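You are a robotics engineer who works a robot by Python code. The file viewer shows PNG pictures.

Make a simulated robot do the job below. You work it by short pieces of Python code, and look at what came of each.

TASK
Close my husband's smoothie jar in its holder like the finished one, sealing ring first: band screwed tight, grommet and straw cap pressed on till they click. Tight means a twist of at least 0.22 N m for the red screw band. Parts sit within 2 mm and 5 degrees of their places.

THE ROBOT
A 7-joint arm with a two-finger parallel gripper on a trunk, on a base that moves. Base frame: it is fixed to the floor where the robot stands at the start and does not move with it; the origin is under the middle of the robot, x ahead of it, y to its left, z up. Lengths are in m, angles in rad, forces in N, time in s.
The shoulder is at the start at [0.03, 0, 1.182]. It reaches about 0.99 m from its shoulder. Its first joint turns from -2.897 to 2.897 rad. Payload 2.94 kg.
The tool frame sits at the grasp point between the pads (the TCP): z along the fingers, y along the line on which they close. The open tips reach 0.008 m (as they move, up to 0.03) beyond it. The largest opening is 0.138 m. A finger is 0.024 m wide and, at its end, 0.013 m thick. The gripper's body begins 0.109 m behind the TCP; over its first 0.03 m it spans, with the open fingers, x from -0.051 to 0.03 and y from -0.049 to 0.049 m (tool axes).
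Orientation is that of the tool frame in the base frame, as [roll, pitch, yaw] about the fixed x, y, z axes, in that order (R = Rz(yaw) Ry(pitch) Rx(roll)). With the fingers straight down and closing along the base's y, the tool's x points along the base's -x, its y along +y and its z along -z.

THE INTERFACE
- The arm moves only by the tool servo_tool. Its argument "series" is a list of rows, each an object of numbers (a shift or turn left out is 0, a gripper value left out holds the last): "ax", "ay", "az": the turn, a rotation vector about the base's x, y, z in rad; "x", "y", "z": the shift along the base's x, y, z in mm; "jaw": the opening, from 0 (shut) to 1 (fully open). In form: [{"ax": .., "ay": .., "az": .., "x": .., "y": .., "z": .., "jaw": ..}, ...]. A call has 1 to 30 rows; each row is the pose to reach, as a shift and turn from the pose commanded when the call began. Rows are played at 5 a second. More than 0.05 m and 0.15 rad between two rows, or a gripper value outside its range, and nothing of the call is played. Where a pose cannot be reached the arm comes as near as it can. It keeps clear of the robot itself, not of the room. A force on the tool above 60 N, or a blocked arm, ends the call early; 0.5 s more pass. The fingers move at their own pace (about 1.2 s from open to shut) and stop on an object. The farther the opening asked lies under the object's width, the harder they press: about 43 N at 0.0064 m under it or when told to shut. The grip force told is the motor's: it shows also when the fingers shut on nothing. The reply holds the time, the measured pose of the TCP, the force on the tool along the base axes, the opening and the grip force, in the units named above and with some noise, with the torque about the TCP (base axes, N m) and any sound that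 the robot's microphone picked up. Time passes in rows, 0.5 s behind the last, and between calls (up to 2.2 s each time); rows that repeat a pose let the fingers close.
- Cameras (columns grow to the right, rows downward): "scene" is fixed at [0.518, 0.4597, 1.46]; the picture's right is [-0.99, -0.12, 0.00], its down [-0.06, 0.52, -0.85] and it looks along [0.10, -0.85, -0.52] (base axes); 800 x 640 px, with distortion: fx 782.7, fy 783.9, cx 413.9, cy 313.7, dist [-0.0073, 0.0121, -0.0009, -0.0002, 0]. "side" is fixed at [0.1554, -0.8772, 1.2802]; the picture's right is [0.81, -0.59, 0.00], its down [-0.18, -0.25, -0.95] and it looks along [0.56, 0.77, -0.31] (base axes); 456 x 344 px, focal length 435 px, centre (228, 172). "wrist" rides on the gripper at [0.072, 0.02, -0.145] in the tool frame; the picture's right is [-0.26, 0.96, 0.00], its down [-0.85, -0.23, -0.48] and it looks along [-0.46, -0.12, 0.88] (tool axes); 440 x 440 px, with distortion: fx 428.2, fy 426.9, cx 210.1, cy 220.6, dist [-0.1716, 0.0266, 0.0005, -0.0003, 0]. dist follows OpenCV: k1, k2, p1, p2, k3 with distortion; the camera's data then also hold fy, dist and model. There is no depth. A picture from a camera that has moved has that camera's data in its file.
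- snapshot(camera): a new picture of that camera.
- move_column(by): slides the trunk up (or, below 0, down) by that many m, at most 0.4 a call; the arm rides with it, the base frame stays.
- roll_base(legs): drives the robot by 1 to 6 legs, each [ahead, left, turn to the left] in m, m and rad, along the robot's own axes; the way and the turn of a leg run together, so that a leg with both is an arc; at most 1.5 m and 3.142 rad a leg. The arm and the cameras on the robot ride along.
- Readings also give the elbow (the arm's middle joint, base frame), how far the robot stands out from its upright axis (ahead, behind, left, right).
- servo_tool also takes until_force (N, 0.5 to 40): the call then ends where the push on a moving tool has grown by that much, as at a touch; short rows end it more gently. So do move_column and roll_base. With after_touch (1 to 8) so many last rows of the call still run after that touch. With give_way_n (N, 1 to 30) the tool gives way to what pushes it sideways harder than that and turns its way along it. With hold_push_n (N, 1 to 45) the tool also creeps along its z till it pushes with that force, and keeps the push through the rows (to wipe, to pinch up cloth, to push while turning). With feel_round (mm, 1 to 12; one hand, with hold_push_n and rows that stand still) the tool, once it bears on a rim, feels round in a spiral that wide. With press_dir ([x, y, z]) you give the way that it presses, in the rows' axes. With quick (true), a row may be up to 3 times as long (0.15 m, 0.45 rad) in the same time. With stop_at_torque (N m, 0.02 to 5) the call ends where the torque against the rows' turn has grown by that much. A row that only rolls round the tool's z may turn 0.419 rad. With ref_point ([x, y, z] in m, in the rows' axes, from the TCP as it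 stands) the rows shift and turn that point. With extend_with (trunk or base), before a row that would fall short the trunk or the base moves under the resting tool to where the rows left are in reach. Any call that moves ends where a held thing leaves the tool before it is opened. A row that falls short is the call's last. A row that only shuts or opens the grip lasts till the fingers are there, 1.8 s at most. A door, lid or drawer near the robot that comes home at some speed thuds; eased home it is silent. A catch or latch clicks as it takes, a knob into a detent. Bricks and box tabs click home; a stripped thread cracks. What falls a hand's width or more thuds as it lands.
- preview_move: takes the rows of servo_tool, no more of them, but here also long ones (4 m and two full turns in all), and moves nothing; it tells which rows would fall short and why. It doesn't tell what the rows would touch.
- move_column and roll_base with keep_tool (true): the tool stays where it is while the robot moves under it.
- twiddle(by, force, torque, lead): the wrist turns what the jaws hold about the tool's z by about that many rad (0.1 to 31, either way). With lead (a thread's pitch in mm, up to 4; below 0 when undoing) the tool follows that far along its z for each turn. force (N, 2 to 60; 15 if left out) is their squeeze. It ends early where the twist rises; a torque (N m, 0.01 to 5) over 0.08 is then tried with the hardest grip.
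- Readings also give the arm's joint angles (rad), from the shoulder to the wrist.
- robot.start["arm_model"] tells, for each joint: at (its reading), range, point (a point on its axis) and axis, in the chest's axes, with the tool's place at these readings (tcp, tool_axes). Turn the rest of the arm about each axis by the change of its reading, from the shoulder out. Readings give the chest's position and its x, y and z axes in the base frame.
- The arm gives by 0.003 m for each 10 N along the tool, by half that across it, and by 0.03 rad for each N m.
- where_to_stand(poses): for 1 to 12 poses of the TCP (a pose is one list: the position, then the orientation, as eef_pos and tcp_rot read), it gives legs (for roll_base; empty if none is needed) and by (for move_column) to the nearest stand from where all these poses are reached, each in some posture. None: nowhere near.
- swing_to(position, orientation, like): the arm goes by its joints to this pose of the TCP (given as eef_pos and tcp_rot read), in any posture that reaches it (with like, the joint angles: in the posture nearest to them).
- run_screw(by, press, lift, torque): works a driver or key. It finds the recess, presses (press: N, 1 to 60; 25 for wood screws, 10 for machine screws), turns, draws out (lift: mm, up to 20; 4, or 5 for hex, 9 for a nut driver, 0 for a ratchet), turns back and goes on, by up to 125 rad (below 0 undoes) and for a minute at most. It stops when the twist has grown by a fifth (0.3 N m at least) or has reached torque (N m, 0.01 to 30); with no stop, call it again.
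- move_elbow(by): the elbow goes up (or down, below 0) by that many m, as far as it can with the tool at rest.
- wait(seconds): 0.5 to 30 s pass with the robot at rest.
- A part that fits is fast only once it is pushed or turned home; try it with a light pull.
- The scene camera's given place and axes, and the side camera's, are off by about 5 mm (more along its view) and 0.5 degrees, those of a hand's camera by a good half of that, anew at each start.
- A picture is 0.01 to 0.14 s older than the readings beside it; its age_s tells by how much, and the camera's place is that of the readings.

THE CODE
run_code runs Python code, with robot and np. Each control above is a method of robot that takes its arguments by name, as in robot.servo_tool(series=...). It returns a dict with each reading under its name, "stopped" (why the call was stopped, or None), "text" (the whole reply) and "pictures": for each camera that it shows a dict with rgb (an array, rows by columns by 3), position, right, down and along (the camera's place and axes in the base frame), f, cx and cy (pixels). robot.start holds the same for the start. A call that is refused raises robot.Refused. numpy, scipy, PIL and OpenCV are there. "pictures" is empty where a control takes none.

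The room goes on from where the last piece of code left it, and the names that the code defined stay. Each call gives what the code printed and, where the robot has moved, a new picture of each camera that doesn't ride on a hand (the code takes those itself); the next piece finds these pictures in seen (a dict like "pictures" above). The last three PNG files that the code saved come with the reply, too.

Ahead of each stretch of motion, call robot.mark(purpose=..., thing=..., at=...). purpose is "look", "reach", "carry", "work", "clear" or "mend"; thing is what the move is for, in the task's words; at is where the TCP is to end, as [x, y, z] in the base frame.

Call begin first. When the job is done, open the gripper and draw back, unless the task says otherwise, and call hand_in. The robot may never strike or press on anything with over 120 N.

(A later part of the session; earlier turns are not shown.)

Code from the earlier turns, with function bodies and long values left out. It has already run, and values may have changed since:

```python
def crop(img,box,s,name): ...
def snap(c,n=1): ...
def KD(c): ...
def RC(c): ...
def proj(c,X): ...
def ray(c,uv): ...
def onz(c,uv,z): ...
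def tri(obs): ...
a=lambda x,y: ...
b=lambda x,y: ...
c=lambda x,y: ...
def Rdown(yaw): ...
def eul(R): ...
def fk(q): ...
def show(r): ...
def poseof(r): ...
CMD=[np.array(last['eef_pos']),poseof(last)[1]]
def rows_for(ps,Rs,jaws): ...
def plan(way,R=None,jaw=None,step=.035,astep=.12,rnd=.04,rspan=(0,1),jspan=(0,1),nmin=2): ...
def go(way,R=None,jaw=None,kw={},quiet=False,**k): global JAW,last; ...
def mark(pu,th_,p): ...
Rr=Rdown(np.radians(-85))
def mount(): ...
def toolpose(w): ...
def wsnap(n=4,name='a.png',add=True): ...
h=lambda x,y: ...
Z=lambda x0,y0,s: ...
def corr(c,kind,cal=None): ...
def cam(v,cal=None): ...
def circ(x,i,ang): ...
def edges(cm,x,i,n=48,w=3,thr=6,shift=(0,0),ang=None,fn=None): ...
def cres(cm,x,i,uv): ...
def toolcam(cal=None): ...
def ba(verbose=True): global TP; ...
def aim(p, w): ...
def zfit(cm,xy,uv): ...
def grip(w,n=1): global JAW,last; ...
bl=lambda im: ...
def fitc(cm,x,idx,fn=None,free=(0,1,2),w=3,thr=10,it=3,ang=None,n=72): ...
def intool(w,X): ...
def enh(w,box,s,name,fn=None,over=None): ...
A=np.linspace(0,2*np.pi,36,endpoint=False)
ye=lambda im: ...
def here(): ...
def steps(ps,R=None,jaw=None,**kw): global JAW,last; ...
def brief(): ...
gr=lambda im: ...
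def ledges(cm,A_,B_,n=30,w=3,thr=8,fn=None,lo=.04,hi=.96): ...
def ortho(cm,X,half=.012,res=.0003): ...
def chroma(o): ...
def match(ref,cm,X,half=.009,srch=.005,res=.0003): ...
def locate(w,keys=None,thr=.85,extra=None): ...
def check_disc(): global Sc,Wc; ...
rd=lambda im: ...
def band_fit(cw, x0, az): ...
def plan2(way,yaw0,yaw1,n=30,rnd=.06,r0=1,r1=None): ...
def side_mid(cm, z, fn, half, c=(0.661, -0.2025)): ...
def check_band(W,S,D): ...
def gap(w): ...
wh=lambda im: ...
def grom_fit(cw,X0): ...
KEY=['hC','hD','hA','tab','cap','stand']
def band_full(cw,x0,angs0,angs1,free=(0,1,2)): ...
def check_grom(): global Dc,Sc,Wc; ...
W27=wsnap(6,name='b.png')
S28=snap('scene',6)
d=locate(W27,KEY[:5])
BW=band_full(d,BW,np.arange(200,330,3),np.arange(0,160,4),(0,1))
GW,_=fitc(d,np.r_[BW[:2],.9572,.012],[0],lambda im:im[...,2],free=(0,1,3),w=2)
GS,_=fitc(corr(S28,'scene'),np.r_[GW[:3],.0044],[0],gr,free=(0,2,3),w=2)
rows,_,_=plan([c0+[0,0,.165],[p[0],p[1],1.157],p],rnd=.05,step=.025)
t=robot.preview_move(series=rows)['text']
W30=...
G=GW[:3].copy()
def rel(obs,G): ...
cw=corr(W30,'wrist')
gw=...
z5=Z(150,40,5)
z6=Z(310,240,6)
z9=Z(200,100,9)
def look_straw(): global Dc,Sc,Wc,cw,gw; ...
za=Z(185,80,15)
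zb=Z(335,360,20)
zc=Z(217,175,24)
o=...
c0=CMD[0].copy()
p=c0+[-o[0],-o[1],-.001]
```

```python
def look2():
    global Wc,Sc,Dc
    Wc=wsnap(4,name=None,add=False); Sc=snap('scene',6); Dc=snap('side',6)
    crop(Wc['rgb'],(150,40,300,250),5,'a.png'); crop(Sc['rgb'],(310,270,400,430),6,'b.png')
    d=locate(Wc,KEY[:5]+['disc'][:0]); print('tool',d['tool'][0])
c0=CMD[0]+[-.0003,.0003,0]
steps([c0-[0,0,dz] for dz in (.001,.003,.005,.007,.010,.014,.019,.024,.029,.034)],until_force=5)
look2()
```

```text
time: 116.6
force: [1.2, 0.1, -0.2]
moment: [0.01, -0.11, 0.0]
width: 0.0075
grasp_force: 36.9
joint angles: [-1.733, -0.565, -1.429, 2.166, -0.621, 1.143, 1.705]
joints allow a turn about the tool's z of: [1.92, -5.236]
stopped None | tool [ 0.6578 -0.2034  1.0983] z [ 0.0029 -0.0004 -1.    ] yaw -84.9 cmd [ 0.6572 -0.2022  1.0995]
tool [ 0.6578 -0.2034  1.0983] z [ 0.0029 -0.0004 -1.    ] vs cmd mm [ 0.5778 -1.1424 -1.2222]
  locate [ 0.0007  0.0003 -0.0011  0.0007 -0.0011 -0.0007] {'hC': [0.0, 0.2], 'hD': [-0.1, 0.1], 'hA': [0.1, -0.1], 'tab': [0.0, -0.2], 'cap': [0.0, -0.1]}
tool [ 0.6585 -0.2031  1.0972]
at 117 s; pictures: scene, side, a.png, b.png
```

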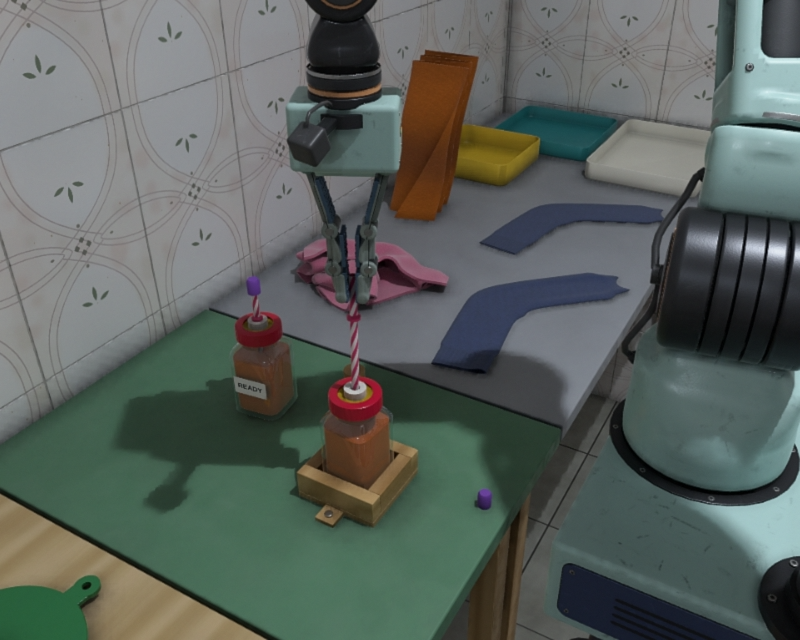

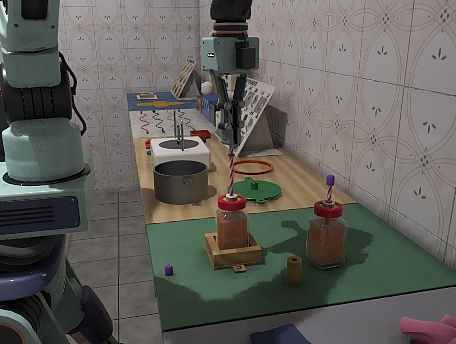

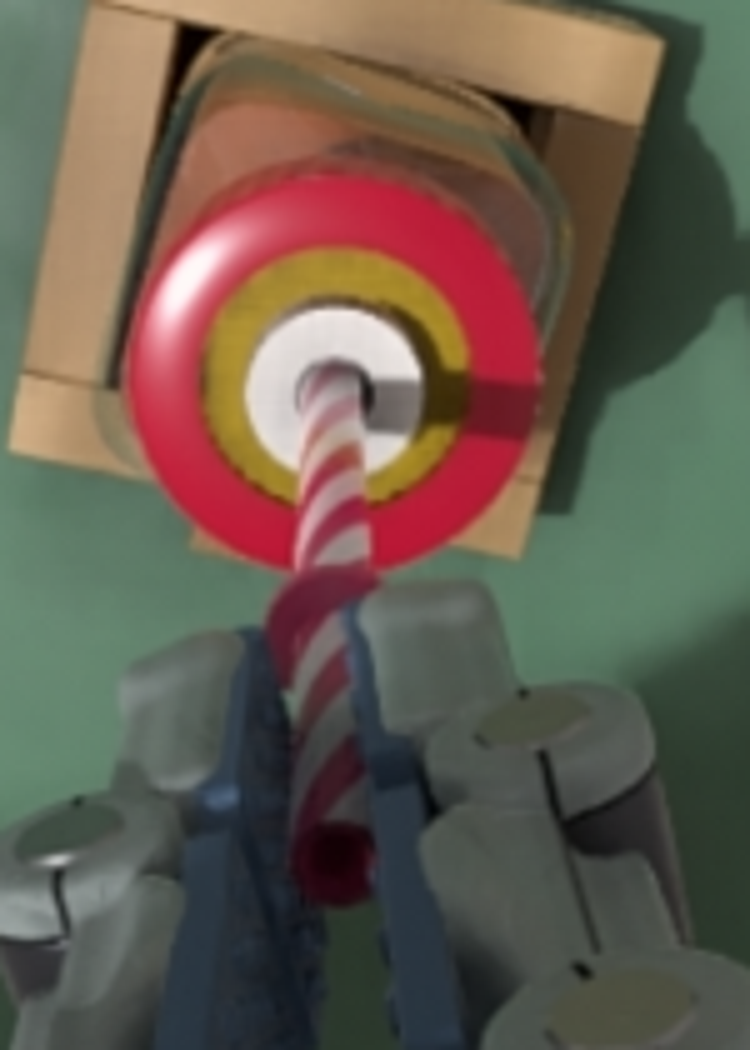

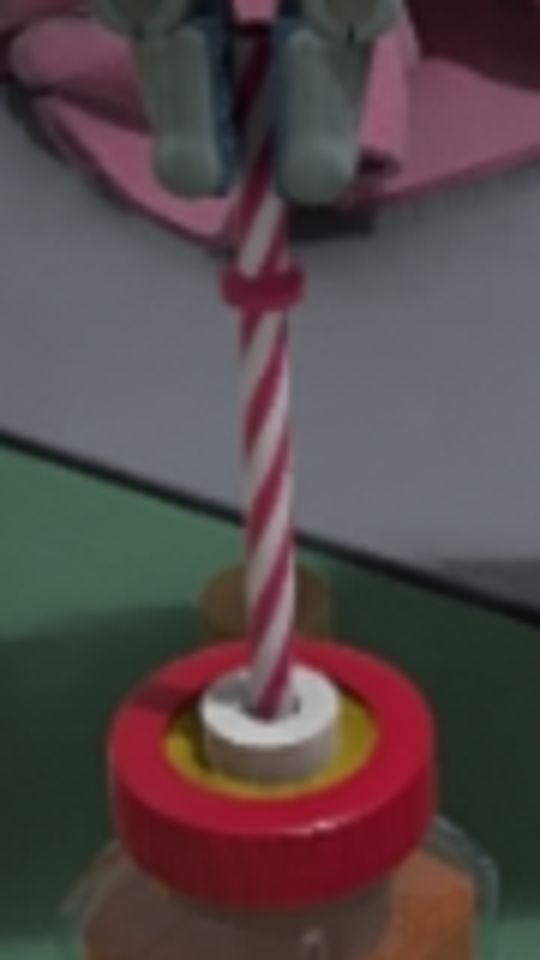

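```python
c0=CMD[0].copy(); xy=c0[:2]+[.0022,.0005]
zs=np.r_[np.arange(c0[2]-.005,1.022,-.005),np.arange(1.020,1.0075,-.0015)]
steps([np.r_[c0[:2]+(xy-c0[:2])*min(1,(i+1)/2),z] for i,z in enumerate(zs)],until_force=5)
look2()
```

```text
time: 121.8
force: [0.8, -0.3, 0.4]
moment: [0.01, -0.03, 0.01]
width: 0.0075
grasp_force: 36.7
joint angles: [-1.96, -0.602, -1.737, 2.269, -0.775, 0.923, 1.81]
joints allow a turn about the tool's z of: [1.745, -5.236]
stopped in row 23: the force on the tool changed by as much as was asked; the commanded pose now lies on the row's line, as far along as the tool got
stopped stopped in row 23: the force on the tool changed by as much as was asked; the commanded pose now lies on the row's line, as far along as the tool got | tool [ 0.6603 -0.2021  1.0108] z [ 0.0004 -0.0017 -1.    ] yaw -84.9 cmd [ 0.6603 -0.2021  1.0108]
tool [ 0.6603 -0.2021  1.0108] z [ 0.0004 -0.0017 -1.    ] vs cmd mm [0. 0. 0.]
  locate [ 0.0004 -0.      0.0008  0.0012 -0.001  -0.0004] {'hC': [-0.3, 0.4], 'hD': [0.4, 0.3], 'hA': [0.0, -0.1], 'tab': [-0.1, -0.7], 'cap': [0.0, -0.1]}
tool [ 0.6607 -0.2021  1.0116]
at 122 s; pictures: scene, side, a.png, b.png
```

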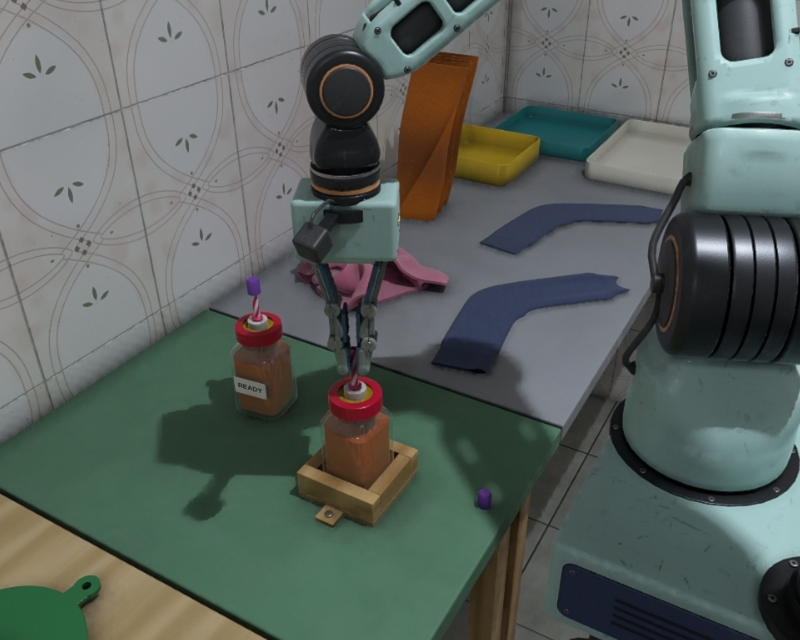

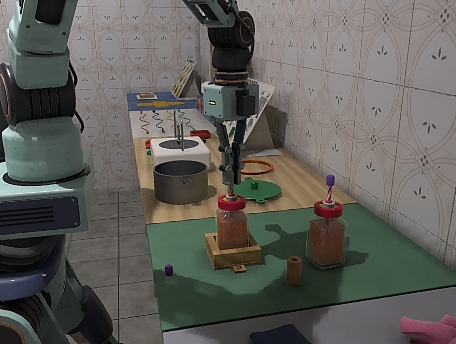

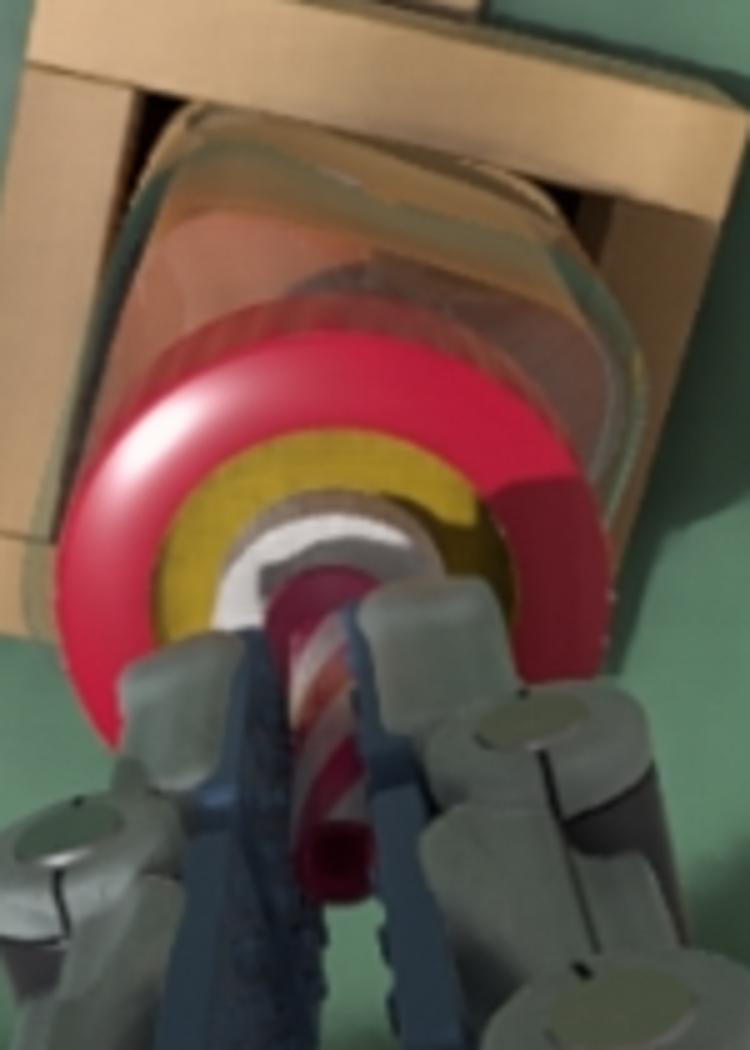

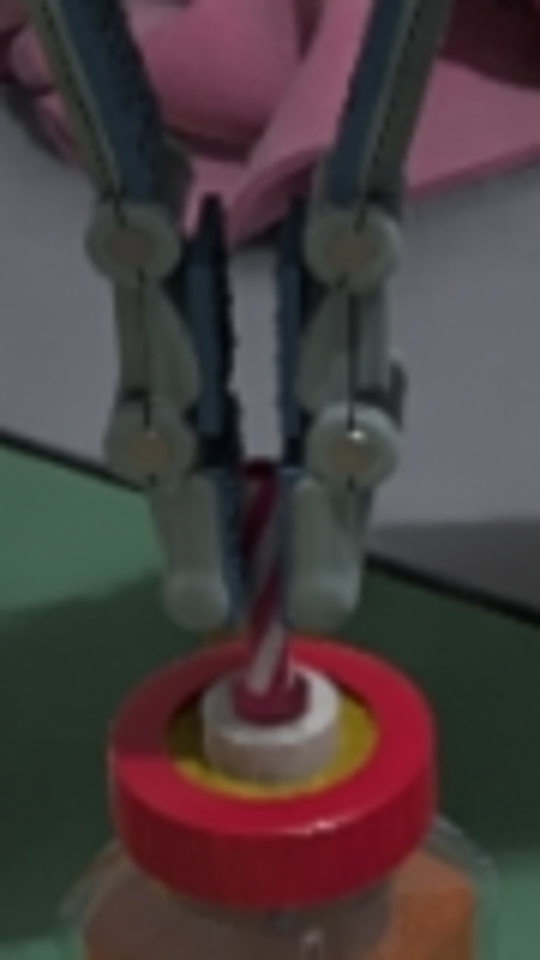

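```python
c0=CMD[0].copy(); p=np.array([c0[0],c0[1],1.062])
mark('clear','straw',p)
grip(.024)
go([p],Rr,jaw=.034/.138,step=.02,quiet=True)
W31=wsnap(8,name='b.png'); S31=snap('scene',10); D31=snap('side',10); crop(S31['rgb'],(220,260,400,430),5,'c.png')
mark('reach','straw cap',[.5166,-.1858,.852])
last=robot.roll_base(legs=[[-.12,0,0]]); CMD[0],CMD[1]=here(); show(last)
W32=wsnap()
```

```text
time: 122.5
eef_pos: [0.6592, -0.2019, 1.0127]
tcp_rot: [3.139, 0.0, 1.66]
force: [-1.2, 0.6, -0.8]
mean force: [0.32, -0.07, -0.14]
moment: [0.0, 0.01, 0.01]
width: 0.0239
grasp_force: 0.1
joint angles: [-1.96, -0.602, -1.737, 2.269, -0.775, 0.923, 1.81]
elbow: [0.3702, -0.2755, 1.476]
joints allow a turn about the tool's z of: [1.745, -5.236]
trunk travel left (down, up): [-0.402, 0.051]
robot x, y, heading: [0.3121, -0.0542, -0.394]
stands out: [0.433, 0.283, 0.283, 0.283]
chest position: [0.3141, -0.0529, 1.1816]
chest axes: [[0.9238, -0.3828, 0.0], [0.3828, 0.9238, 0.0], [0.0, 0.0, 1.0]]
rows 4 stopped None err mm [-0.6858 -0.9492  3.4   ] rot [ 0.0003 -0.0036  0.0009]
tool [ 0.6602 -0.2019  1.0641] z [ 0.0043 -0.0007 -1.    ] vs cmd mm [-0.1169  0.177   2.0832]
time: 124.8
eef_pos: [0.5454, -0.1548, 1.0645]
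tcp_rot: [3.133, 0.003, 1.658]
force: [-0.3, 0.7, 0.2]
moment: [-0.07, -0.12, -0.01]
width: 0.0324
grasp_force: 0.1
joint angles: [-1.815, -0.55, -1.555, 2.215, -0.653, 1.037, 1.721]
elbow: [0.2341, -0.2077, 1.4895]
trunk travel left (down, up): [-0.402, 0.052]
robot x, y, heading: [0.1988, -0.0074, -0.39]
stands out: [0.431, 0.283, 0.283, 0.283]
chest position: [0.1976, -0.005, 1.1826]
chest axes: [[0.9238, -0.3828, 0.0023], [0.3828, 0.9238, 0.0], [-0.0021, 0.0009, 1.0]]
tool [ 0.5442 -0.1541  1.065 ] z [ 0.0063 -0.0039 -1.    ] vs cmd mm [ 0.0527 -0.0334 -0.0217]
at 125 s; pictures: scene, side, b.png, c.png, a.png
```

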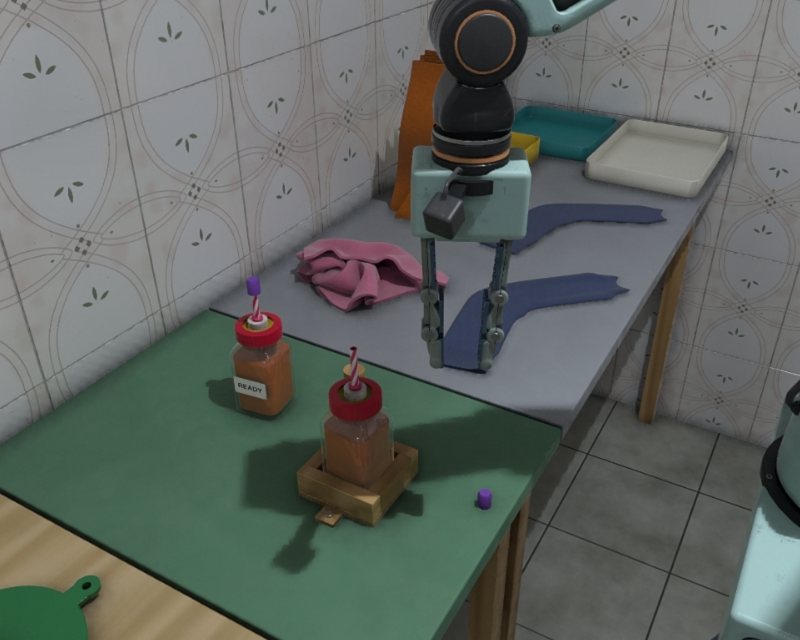

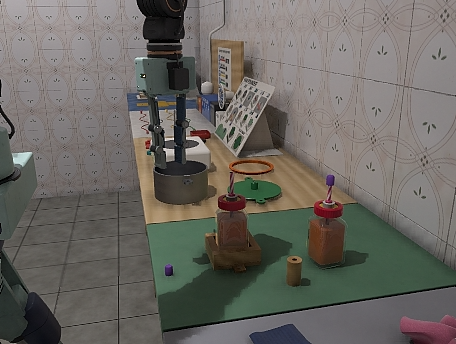

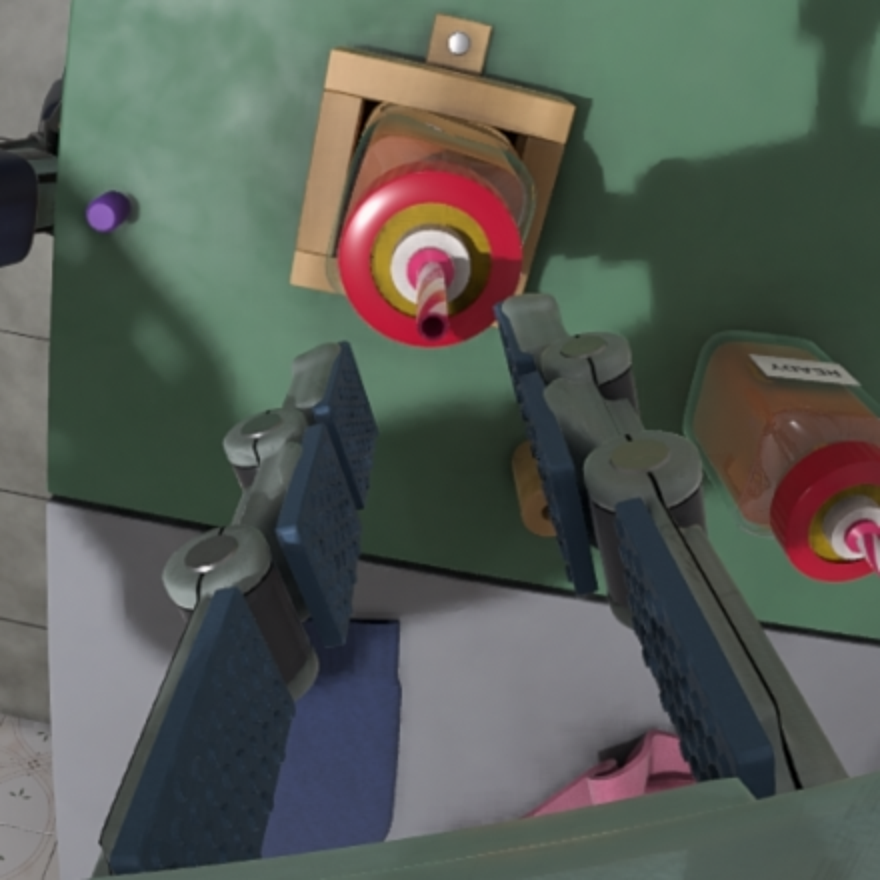

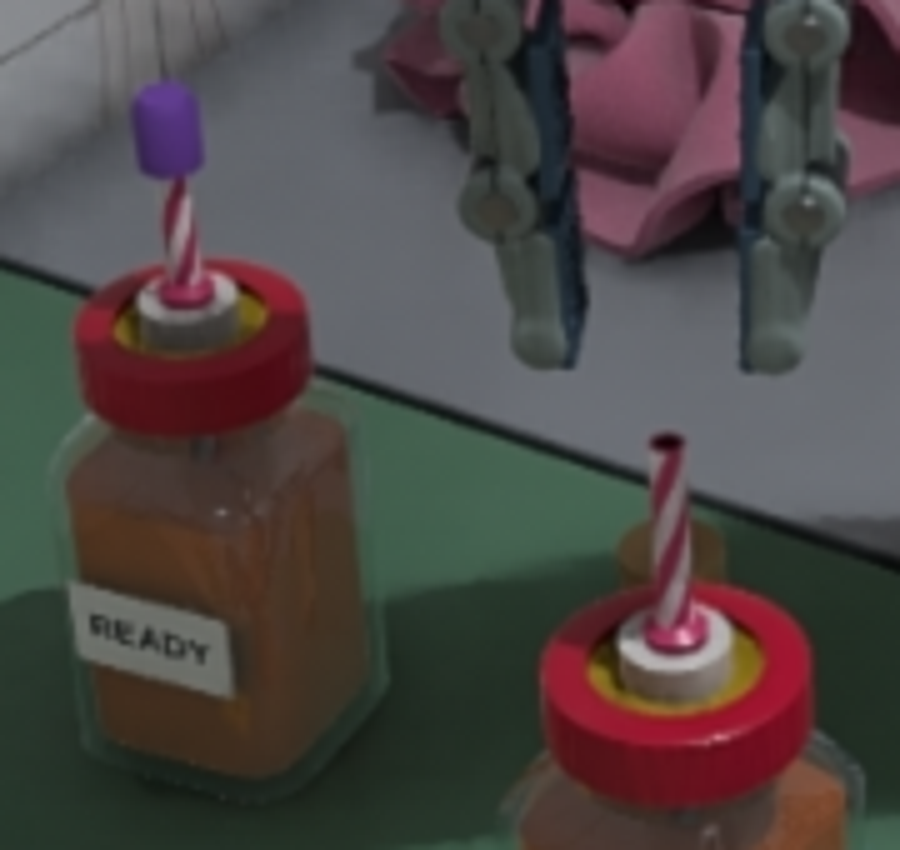

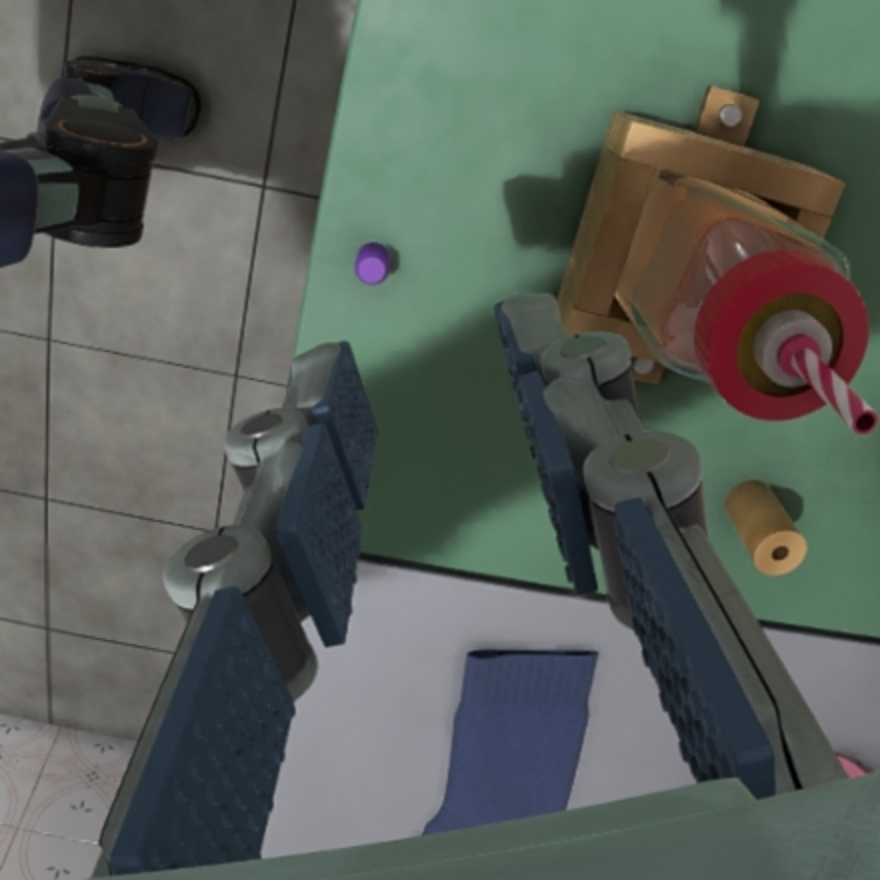

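```python
CMD[1]=Rr; CMD[0]=np.array([.5465,-.155,1.063])
p=np.array([.5166,-.1858,.878])
rows,_,_=plan([[p[0],p[1],.95],p],Rr,step=.03); t=robot.preview_move(series=rows)['text']; print(t)
if t.startswith('every'):
    go([[p[0],p[1],.95],p],Rr,step=.03)
    W33=wsnap(6,name=None); S33=snap('scene',8); D33=snap('side',8)
    crop(W33['rgb'],(150,110,290,250),6,'a.png'); crop(S33['rgb'],(445,440,530,520),10,'b.png'); crop(D33['rgb'],(145,235,195,285),14,'c.png')
    pt,Rt=toolpose(W33); print((proj(cam('S0'),[pt+Rt@[.012,s_*.0162,.0299] for s_ in(-1,1)])+.5-[445,440])*10)
```

```text
every row is in reach
time: 127.1
eef_pos: [0.514, -0.1874, 0.8766]
tcp_rot: [3.14, 0.001, 1.658]
force: [0.0, -0.5, -0.4]
moment: [0.0, -0.01, 0.0]
width: 0.0324
grasp_force: 0.0
joint angles: [-2.18, -0.785, -2.215, 2.354, -1.23, 0.642, 2.039]
elbow: [0.3144, -0.2746, 1.4224]
joints allow a turn about the tool's z of: [1.222, -5.061]
trunk travel left (down, up): [-0.402, 0.052]
robot x, y, heading: [0.1987, -0.0073, -0.39]
stands out: [0.417, 0.283, 0.283, 0.283]
chest position: [0.2005, -0.0063, 1.1819]
chest axes: [[0.9238, -0.3828, 0.0], [0.3828, 0.9238, 0.0001], [-0.0001, -0.0001, 1.0]]
rows 10 stopped None err mm [-2.6 -1.6 -1.4] rot [-0.0009 -0.0017 -0.0001]
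tool [ 0.5152 -0.1873  0.8768] z [ 0.0024 -0.0006 -1.    ] vs cmd mm [-1.4236 -1.4864 -1.2273]
[[566.6299 529.8521]
 [270.8857 524.1241]]
at 127 s; pictures: scene, side, a.png, b.png, c.png
```

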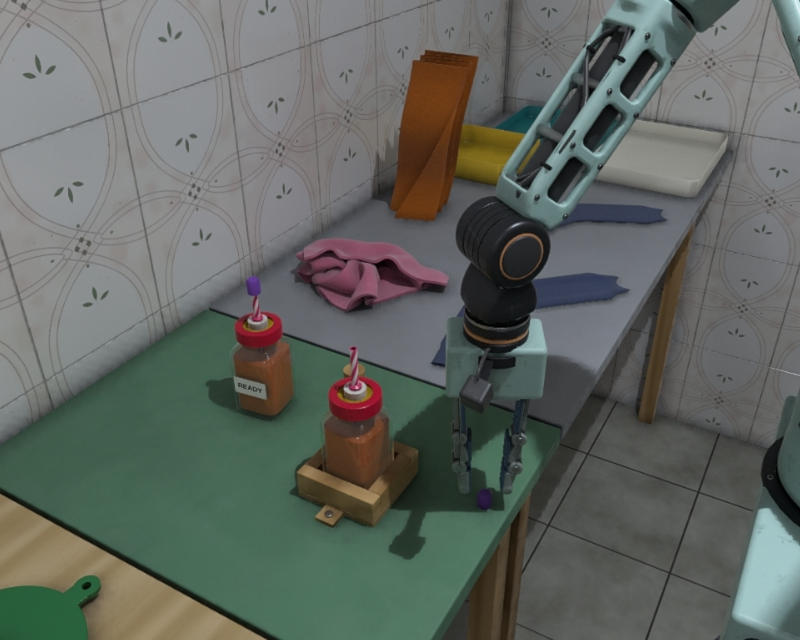

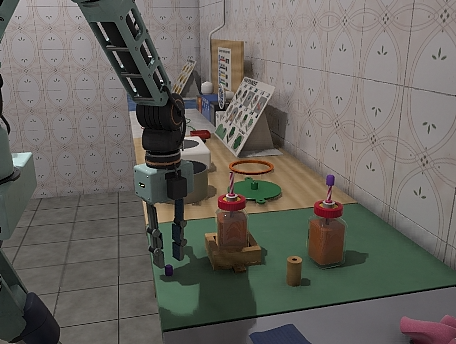

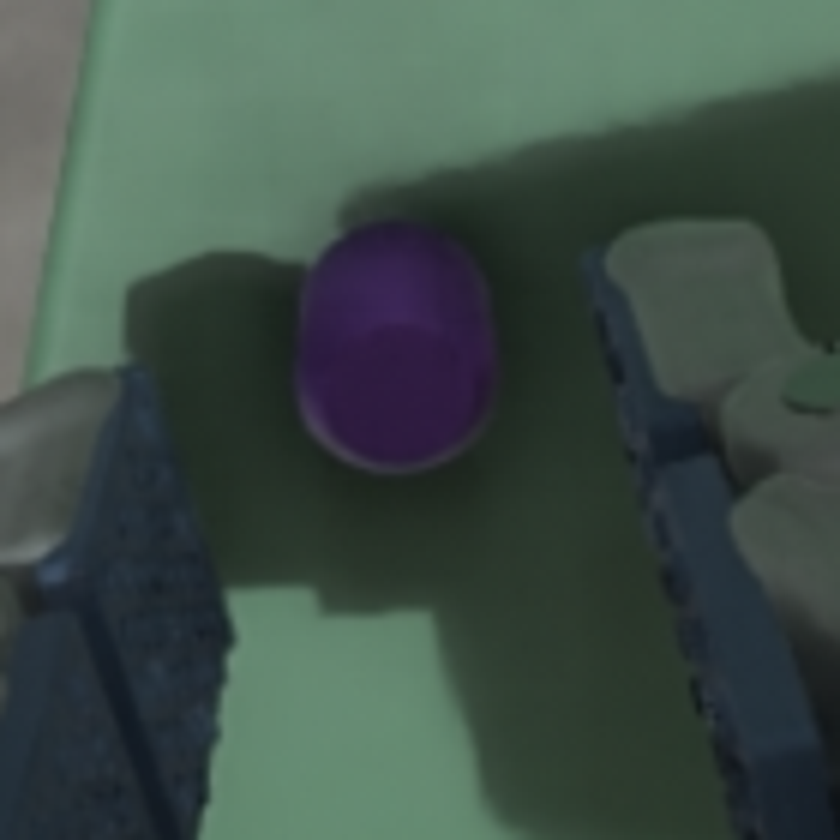

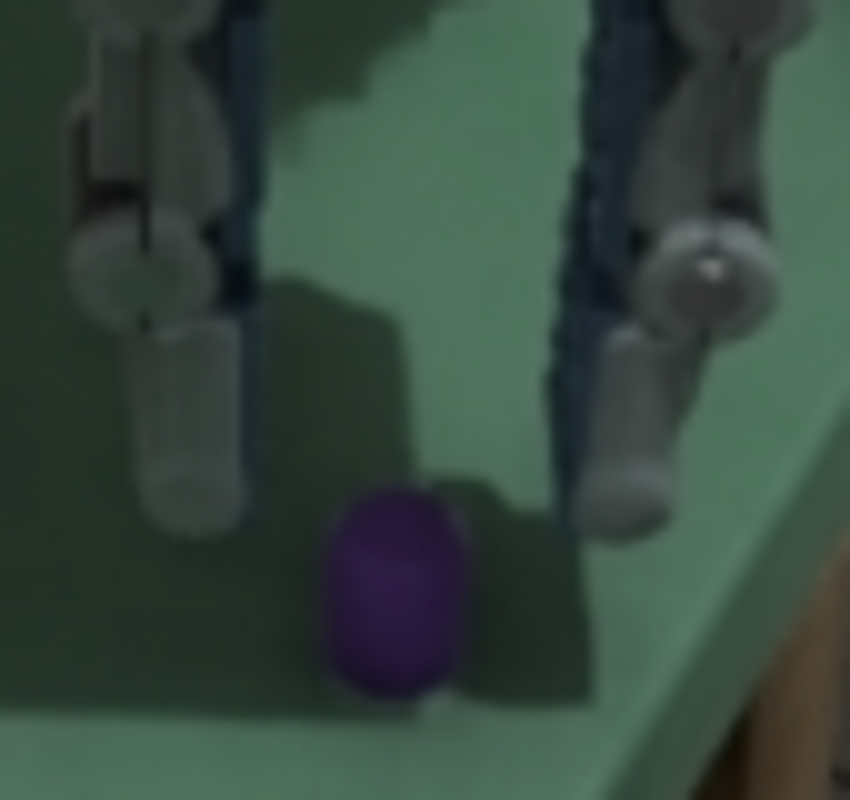

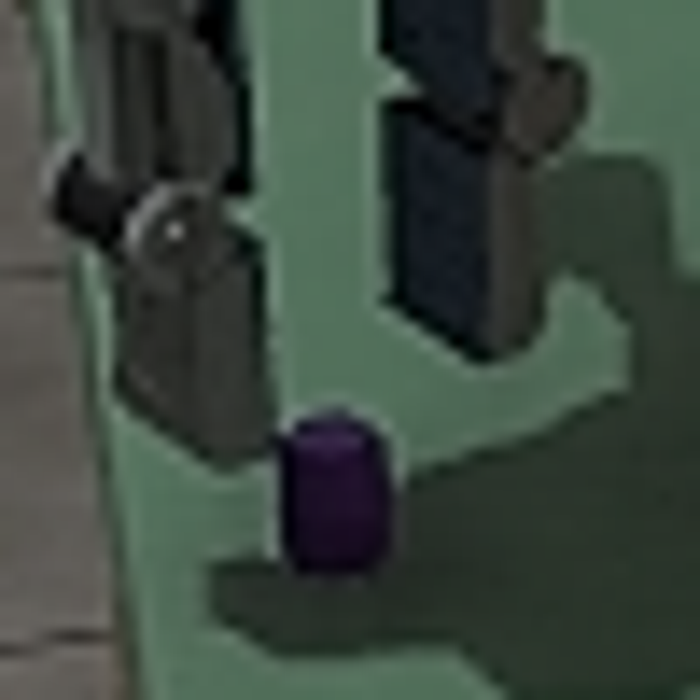

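```python
z6=Z(150,110,6); cw=corr(W33,'wrist')
X1=onz(cw,z6(397,381),.8345); X0=onz(cw,z6(395,309),.8175); print(X1,X0,intool(W33,X1),np.linalg.norm(onz(cw,z6(295,381),.8345)-onz(cw,z6(499,381),.8345)))
X=(X0+X1)/2
p=CMD[0]+np.r_[X[:2]-pt[:2],.8525-pt[2]]
go([p],jaw=.028/.138,step=.008,quiet=True); brief()
W34=wsnap(6,name=None); crop(W34['rgb'],(150,110,290,250),6,'a.png')
pu=lambda im:im[...,2]-im[...,1]
def cap_fit(w,ztool):
    cw=corr(w,'wrist'); pt,Rt=toolpose(w)
    x1,_=fitc(cw,np.r_[pt+Rt@[0,0,ztool-.017],.008],[0],pu,free=(0,1),ang=np.arange(185,335,3),w=5,thr=5)
    x0,_=fitc(cw,np.r_[pt+Rt@[0,0,ztool],.008],[0],pu,free=(0,1),ang=np.arange(10,150,3),w=5,thr=5)
    print(intool(w,x1),intool(w,x0)); return (intool(w,x1)+intool(w,x0))/2
ZC=toolpose(W34)[0][2]-.8175; it=cap_fit(W34,ZC)
if np.abs(it[:2]).max()<.0013:
    grip(.008,2); W35=wsnap(6,name=None); crop(W35['rgb'],(150,110,290,250),6,'b.png'); S35=snap('scene',8); crop(S35['rgb'],(445,440,530,520),10,'c.png'); D35=snap('side',8)
```

```text
[ 0.5151 -0.1866  0.8345] [ 0.5151 -0.1869  0.8175] [ 0.0007 -0.0002  0.0423] 0.01609468046421535
rows 5 stopped None err mm [ 1.1837 -1.0138  1.8727] rot [-0.0009 -0.0017 -0.0001]
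time: 128.6
force: [-0.1, -0.2, 0.0]
moment: [0.02, 0.0, 0.02]
width: 0.0294
grasp_force: 0.1
joint angles: [-2.196, -0.874, -2.236, 2.34, -1.358, 0.663, 2.133]
joints allow a turn about the tool's z of: [1.047, -5.061]
stopped None | tool [ 0.5181 -0.1857  0.8554] z [ 0.002   0.0007 -1.    ] yaw -85.1 cmd [ 0.5165 -0.1853  0.8537]
tool [ 0.5181 -0.1857  0.8554] z [ 0.002   0.0006 -1.    ] vs cmd mm [ 1.5413 -0.4135  1.664 ]
  fit [ 0.5158 -0.1849  0.8345  0.008 ] n 50 mad 0.29
  fit [ 0.5155 -0.1859  0.8175  0.008 ] n 47 mad 0.10
[ 0.001  -0.0023  0.0209] [ 0.     -0.0026  0.0379]
at 129 s; pictures: scene, side, a.png
```

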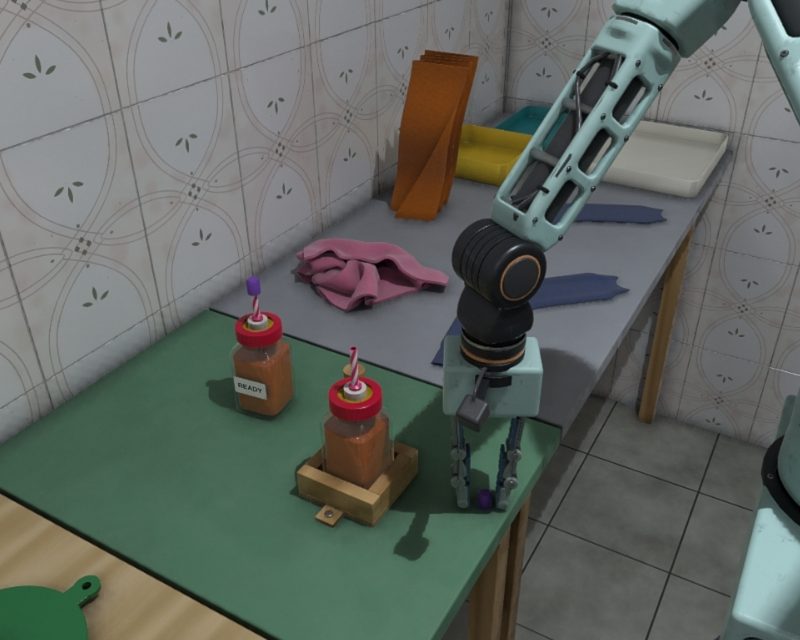

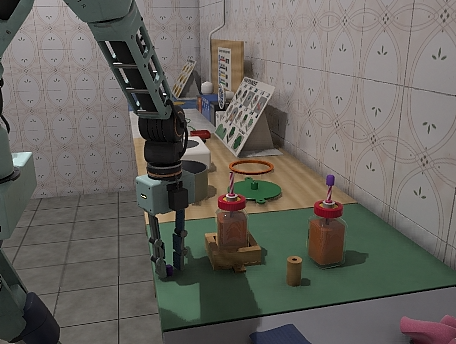

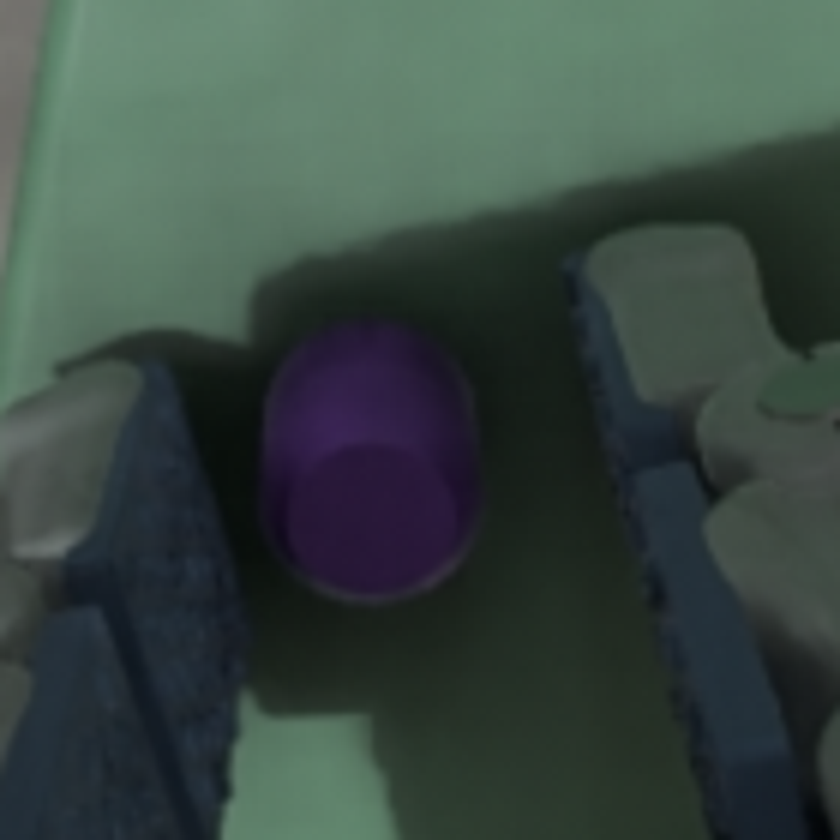

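```python
p=CMD[0]+[-.0023,0,-.002]
steps([p,p]); grip(.008,2)
W35=wsnap(6,name=None); crop(W35['rgb'],(150,110,290,250),6,'a.png'); S35=snap('scene',8); crop(S35['rgb'],(445,440,530,520),10,'b.png'); D35=snap('side',8); crop(D35['rgb'],(145,235,195,285),14,'c.png')
d=locate(W31,KEY[:5])
ST,_=fitc(d,np.r_[onz(d,h(432,324),1.008),.0027],[0],gr,free=(0,1,3),w=1.5,thr=3)
z5=Z(220,260,5)
print(tri([(d,proj(d,ST[:3])[0]),(cam('S0'),z5(667,441)),(corr(W32,'wrist'),h(864,421))]))
```

```text
time: 129.0
force: [0.5, -0.2, 0.2]
moment: [0.05, -0.01, 0.05]
width: 0.0294
grasp_force: 0.2
joint angles: [-2.199, -0.874, -2.244, 2.347, -1.372, 0.658, 2.147]
joints allow a turn about the tool's z of: [1.047, -5.061]
stopped None | tool [ 0.5146 -0.185   0.8523] z [ 0.0023 -0.0002 -1.    ] yaw -85.0 cmd [ 0.5142 -0.1853  0.8517]
time: 130.4
eef_pos: [0.5155, -0.1856, 0.8528]
tcp_rot: [3.14, 0.001, 1.658]
force: [0.6, 0.1, 0.2]
mean force: [0.24, 0.12, 0.04]
moment: [0.01, 0.0, 0.04]
width: 0.0158
grasp_force: 34.3
joint angles: [-2.199, -0.874, -2.244, 2.347, -1.372, 0.658, 2.147]
elbow: [0.3213, -0.2941, 1.3966]
joints allow a turn about the tool's z of: [1.047, -5.061]
trunk travel left (down, up): [-0.402, 0.052]
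robot x, y, heading: [0.1988, -0.0074, -0.39]
stands out: [0.416, 0.283, 0.283, 0.292]
chest position: [0.1989, -0.0066, 1.1833]
chest axes: [[0.9238, -0.3828, 0.0], [0.3828, 0.9238, 0.0], [0.0, 0.0, 1.0]]
tool [ 0.5146 -0.185   0.8523] z [ 0.0021 -0.0002 -1.    ] vs cmd mm [0.3987 0.3249 0.5437]
  locate [-0.0001 -0.0008 -0.0007  0.0001 -0.0006 -0.0011] {'hC': [-0.0, 0.3], 'hD': [-0.0, 0.3], 'hA': [0.1, 0.0], 'tab': [-0.1, -0.4], 'cap': [0.1, -0.3]}
  fit [ 0.6605 -0.2019  1.008   0.0029] n 69 mad 0.21
(array([ 0.6603, -0.2021,  1.0083]), [array([-0.3,  0.6]), array([0.4, 0.5]), array([ 1.3, -0. ])])
at 130 s; pictures: scene, side, a.png, b.png, c.png
```

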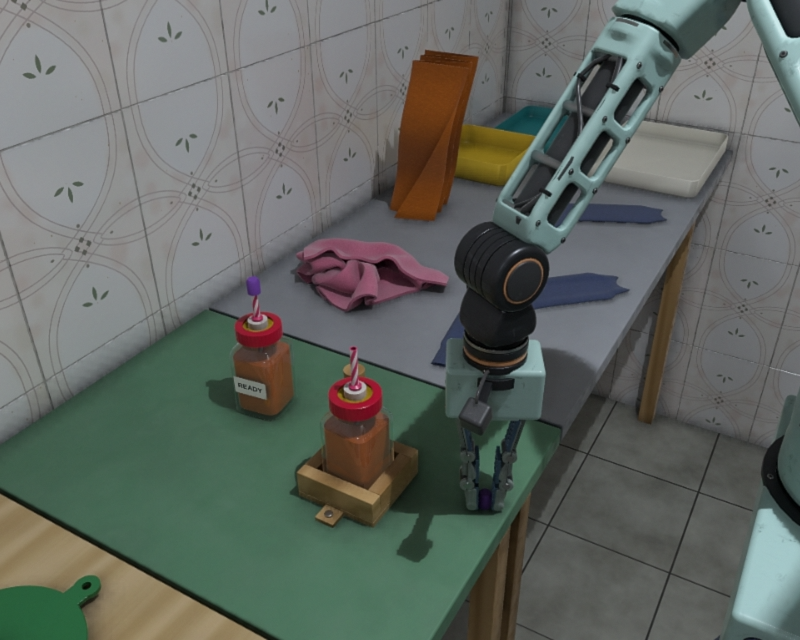

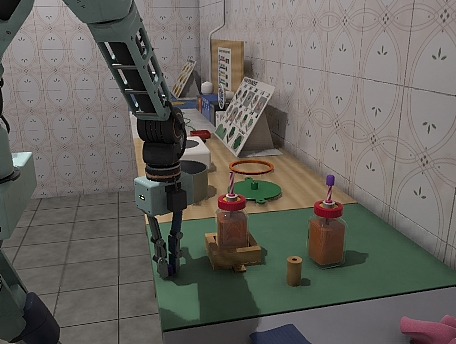

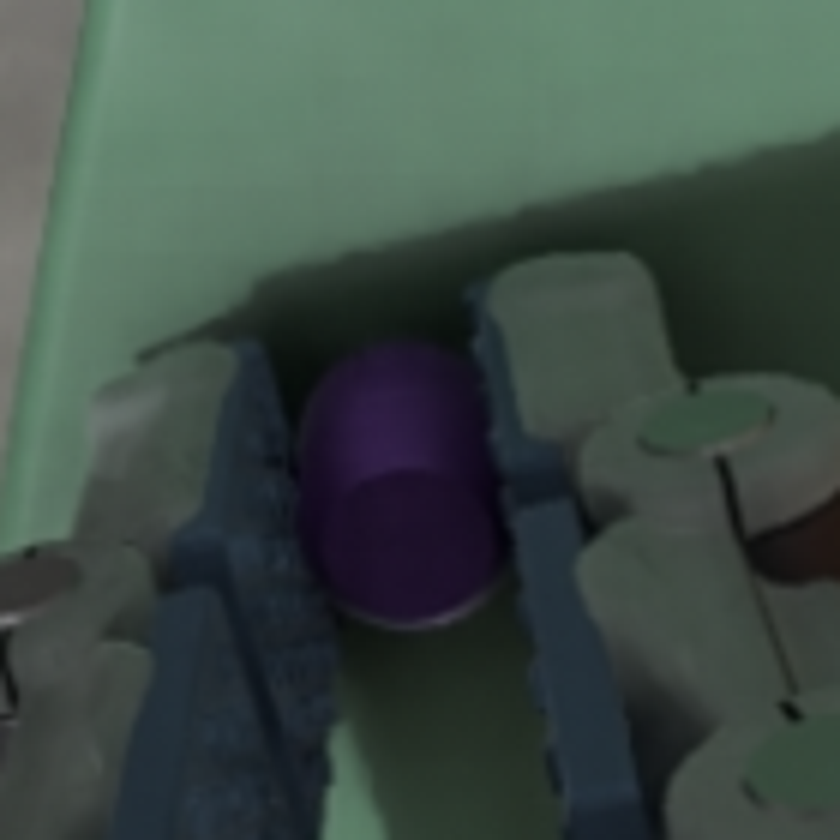

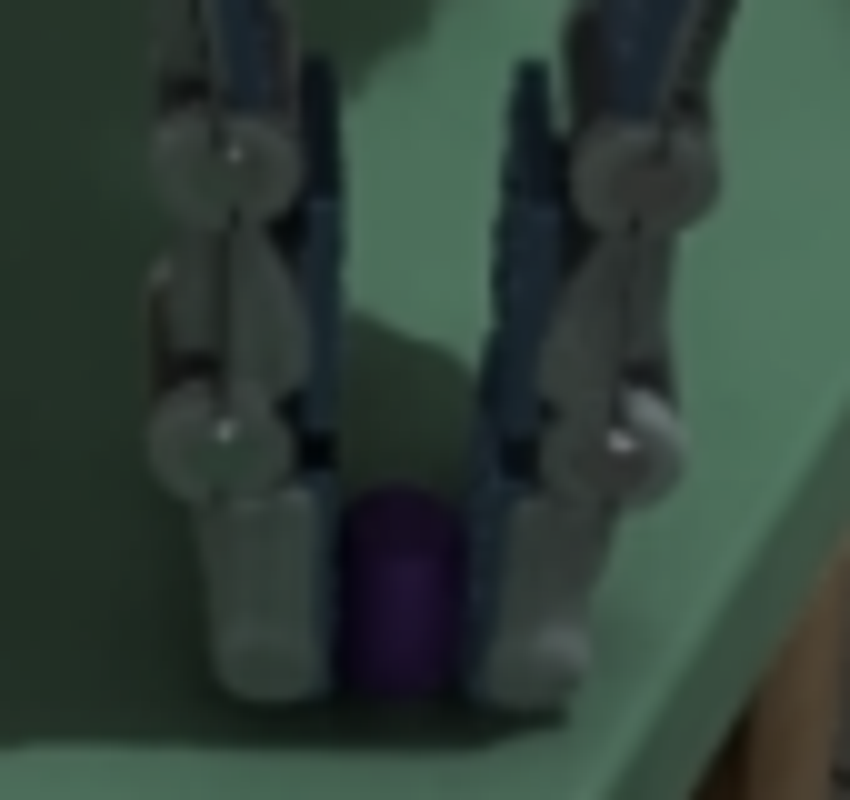

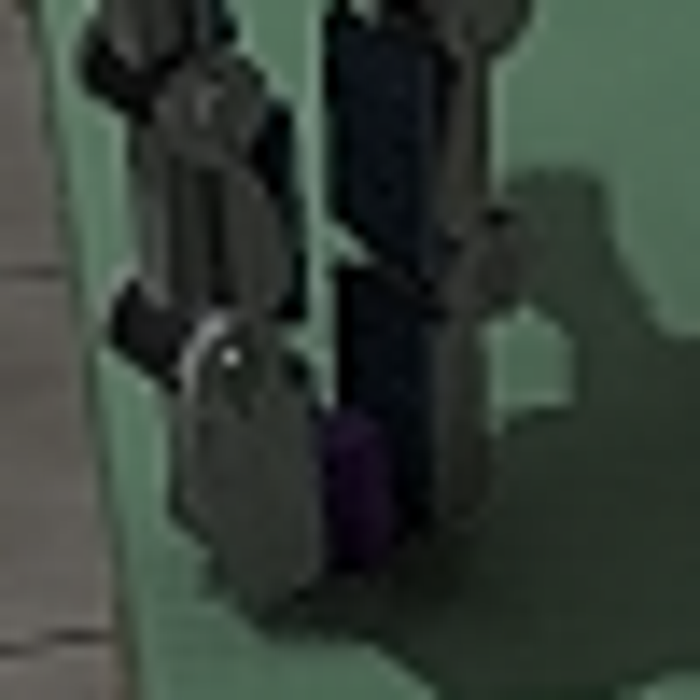

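```python
ZC=.0345
cw=corr(W35,'wrist'); pt,Rt=toolpose(W35)
x0,_=fitc(cw,np.r_[pt+Rt@[0,0,ZC],.008],[0],pu,free=(0,1),ang=np.arange(35,150,3),w=3,thr=4); HC=intool(W35,x0); print(HC,intool(W35,onz(cw,z6(406,546),pt[2]-ZC+.020)))
c0=CMD[0].copy(); p=np.array([.6603,-.2015,1.054])
mark('carry','straw cap',[.6605,-.202,1.029])
go([[c0[0]+.01,c0[1],1.075],[p[0],p[1],1.075],p],rnd=.08,step=.03,quiet=True); brief()
def check_cap():
    global Wc,Sc,Dc,dd
    Wc=wsnap(6,name=None,add=False); Sc=snap('scene',10); Dc=snap('side',10)
    dd=d=locate(Wc,['hC','hD','hA','tab']); pt,Rt=d['tool']
    bw=band_full(d,BW31,[],np.arange(0,170,3),(0,1))
    x=pt+Rt@HC; off=x-(ST[:3]+bw[:3]-BW31[:3]); print('cap bottom',x,'wrist offset mm',off*1000,'tool z',Rt[:,2])
    enh(Wc,(160,100,280,230),7,'a.png',None,[proj(d,circ(np.r_[x,.008],0,A[::2])),proj(d,circ(np.r_[ST[:3]+bw[:3]-BW31[:3],.004],0,A[::3]))])
    enh(Sc,(325,310,385,395),12,'b.png',None,[proj(cam('S0'),circ(np.r_[ST[:3]+off,.008],0,A[::2])),proj(cam('S0'),circ(np.r_[ST[:3],.004],0,A[::3]))])
    enh(Dc,(212,150,252,200),18,'c.png',None,[proj(cam('D0'),circ(np.r_[ST[:3]+off,.008],0,A[::2])),proj(cam('D0'),circ(np.r_[ST[:3],.004],0,A[::3]))])
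    return off
d=locate(W31,KEY[:5]); BW31=band_full(d,BW,[],np.arange(0,170,3),(0,1))
off=check_cap()
```

```text
fit [ 0.5146 -0.1861  0.8178  0.008 ] n 36 mad 0.11
[-0.0011 -0.0002  0.0345] [-0.0004 -0.0003  0.0145]
rows 17 stopped None err mm [-0.1 -0.3 -0.7] rot [-0.0009 -0.0017 -0.0001]
time: 134.2
force: [-0.3, -0.4, 0.2]
moment: [0.0, -0.02, 0.01]
width: 0.0158
grasp_force: 34.0
joint angles: [-2.243, -0.768, -1.871, 1.813, -0.796, 1.187, 1.721]
joints allow a turn about the tool's z of: [1.571, -5.061]
stopped None | tool [ 0.6602 -0.2024  1.0539] z [ 0.0008 -0.0026 -1.    ] yaw -85.0 cmd [ 0.6603 -0.2015  1.054 ]
  locate [-0.0001 -0.0008 -0.0007  0.0001 -0.0006 -0.0011] {'hC': [-0.0, 0.3], 'hD': [-0.0, 0.3], 'hA': [0.1, 0.0], 'tab': [-0.1, -0.4], 'cap': [0.1, -0.3]}
  band [ 0.6611 -0.2016  0.9513] 57 mad 0.20
tool [ 0.6602 -0.2024  1.0539] z [ 0.0008 -0.0026 -1.    ] vs cmd mm [-0.0579 -0.9159 -0.1341]
  locate [ 0.0004  0.0004 -0.0008  0.001  -0.0008 -0.0006] {'hC': [-0.1, 0.2], 'hD': [-0.0, 0.3], 'hA': [0.1, -0.2], 'tab': [0.0, -0.4]}
  band [ 0.6613 -0.2016  0.9513] 57 mad 0.20
cap bottom [ 0.6606 -0.2032  1.0186] wrist offset mm [ 0.     -1.2719 10.5864] tool z [ 0.0015 -0.0016 -1.    ]
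at 134 s; pictures: scene, side, a.png, b.png, c.png
```

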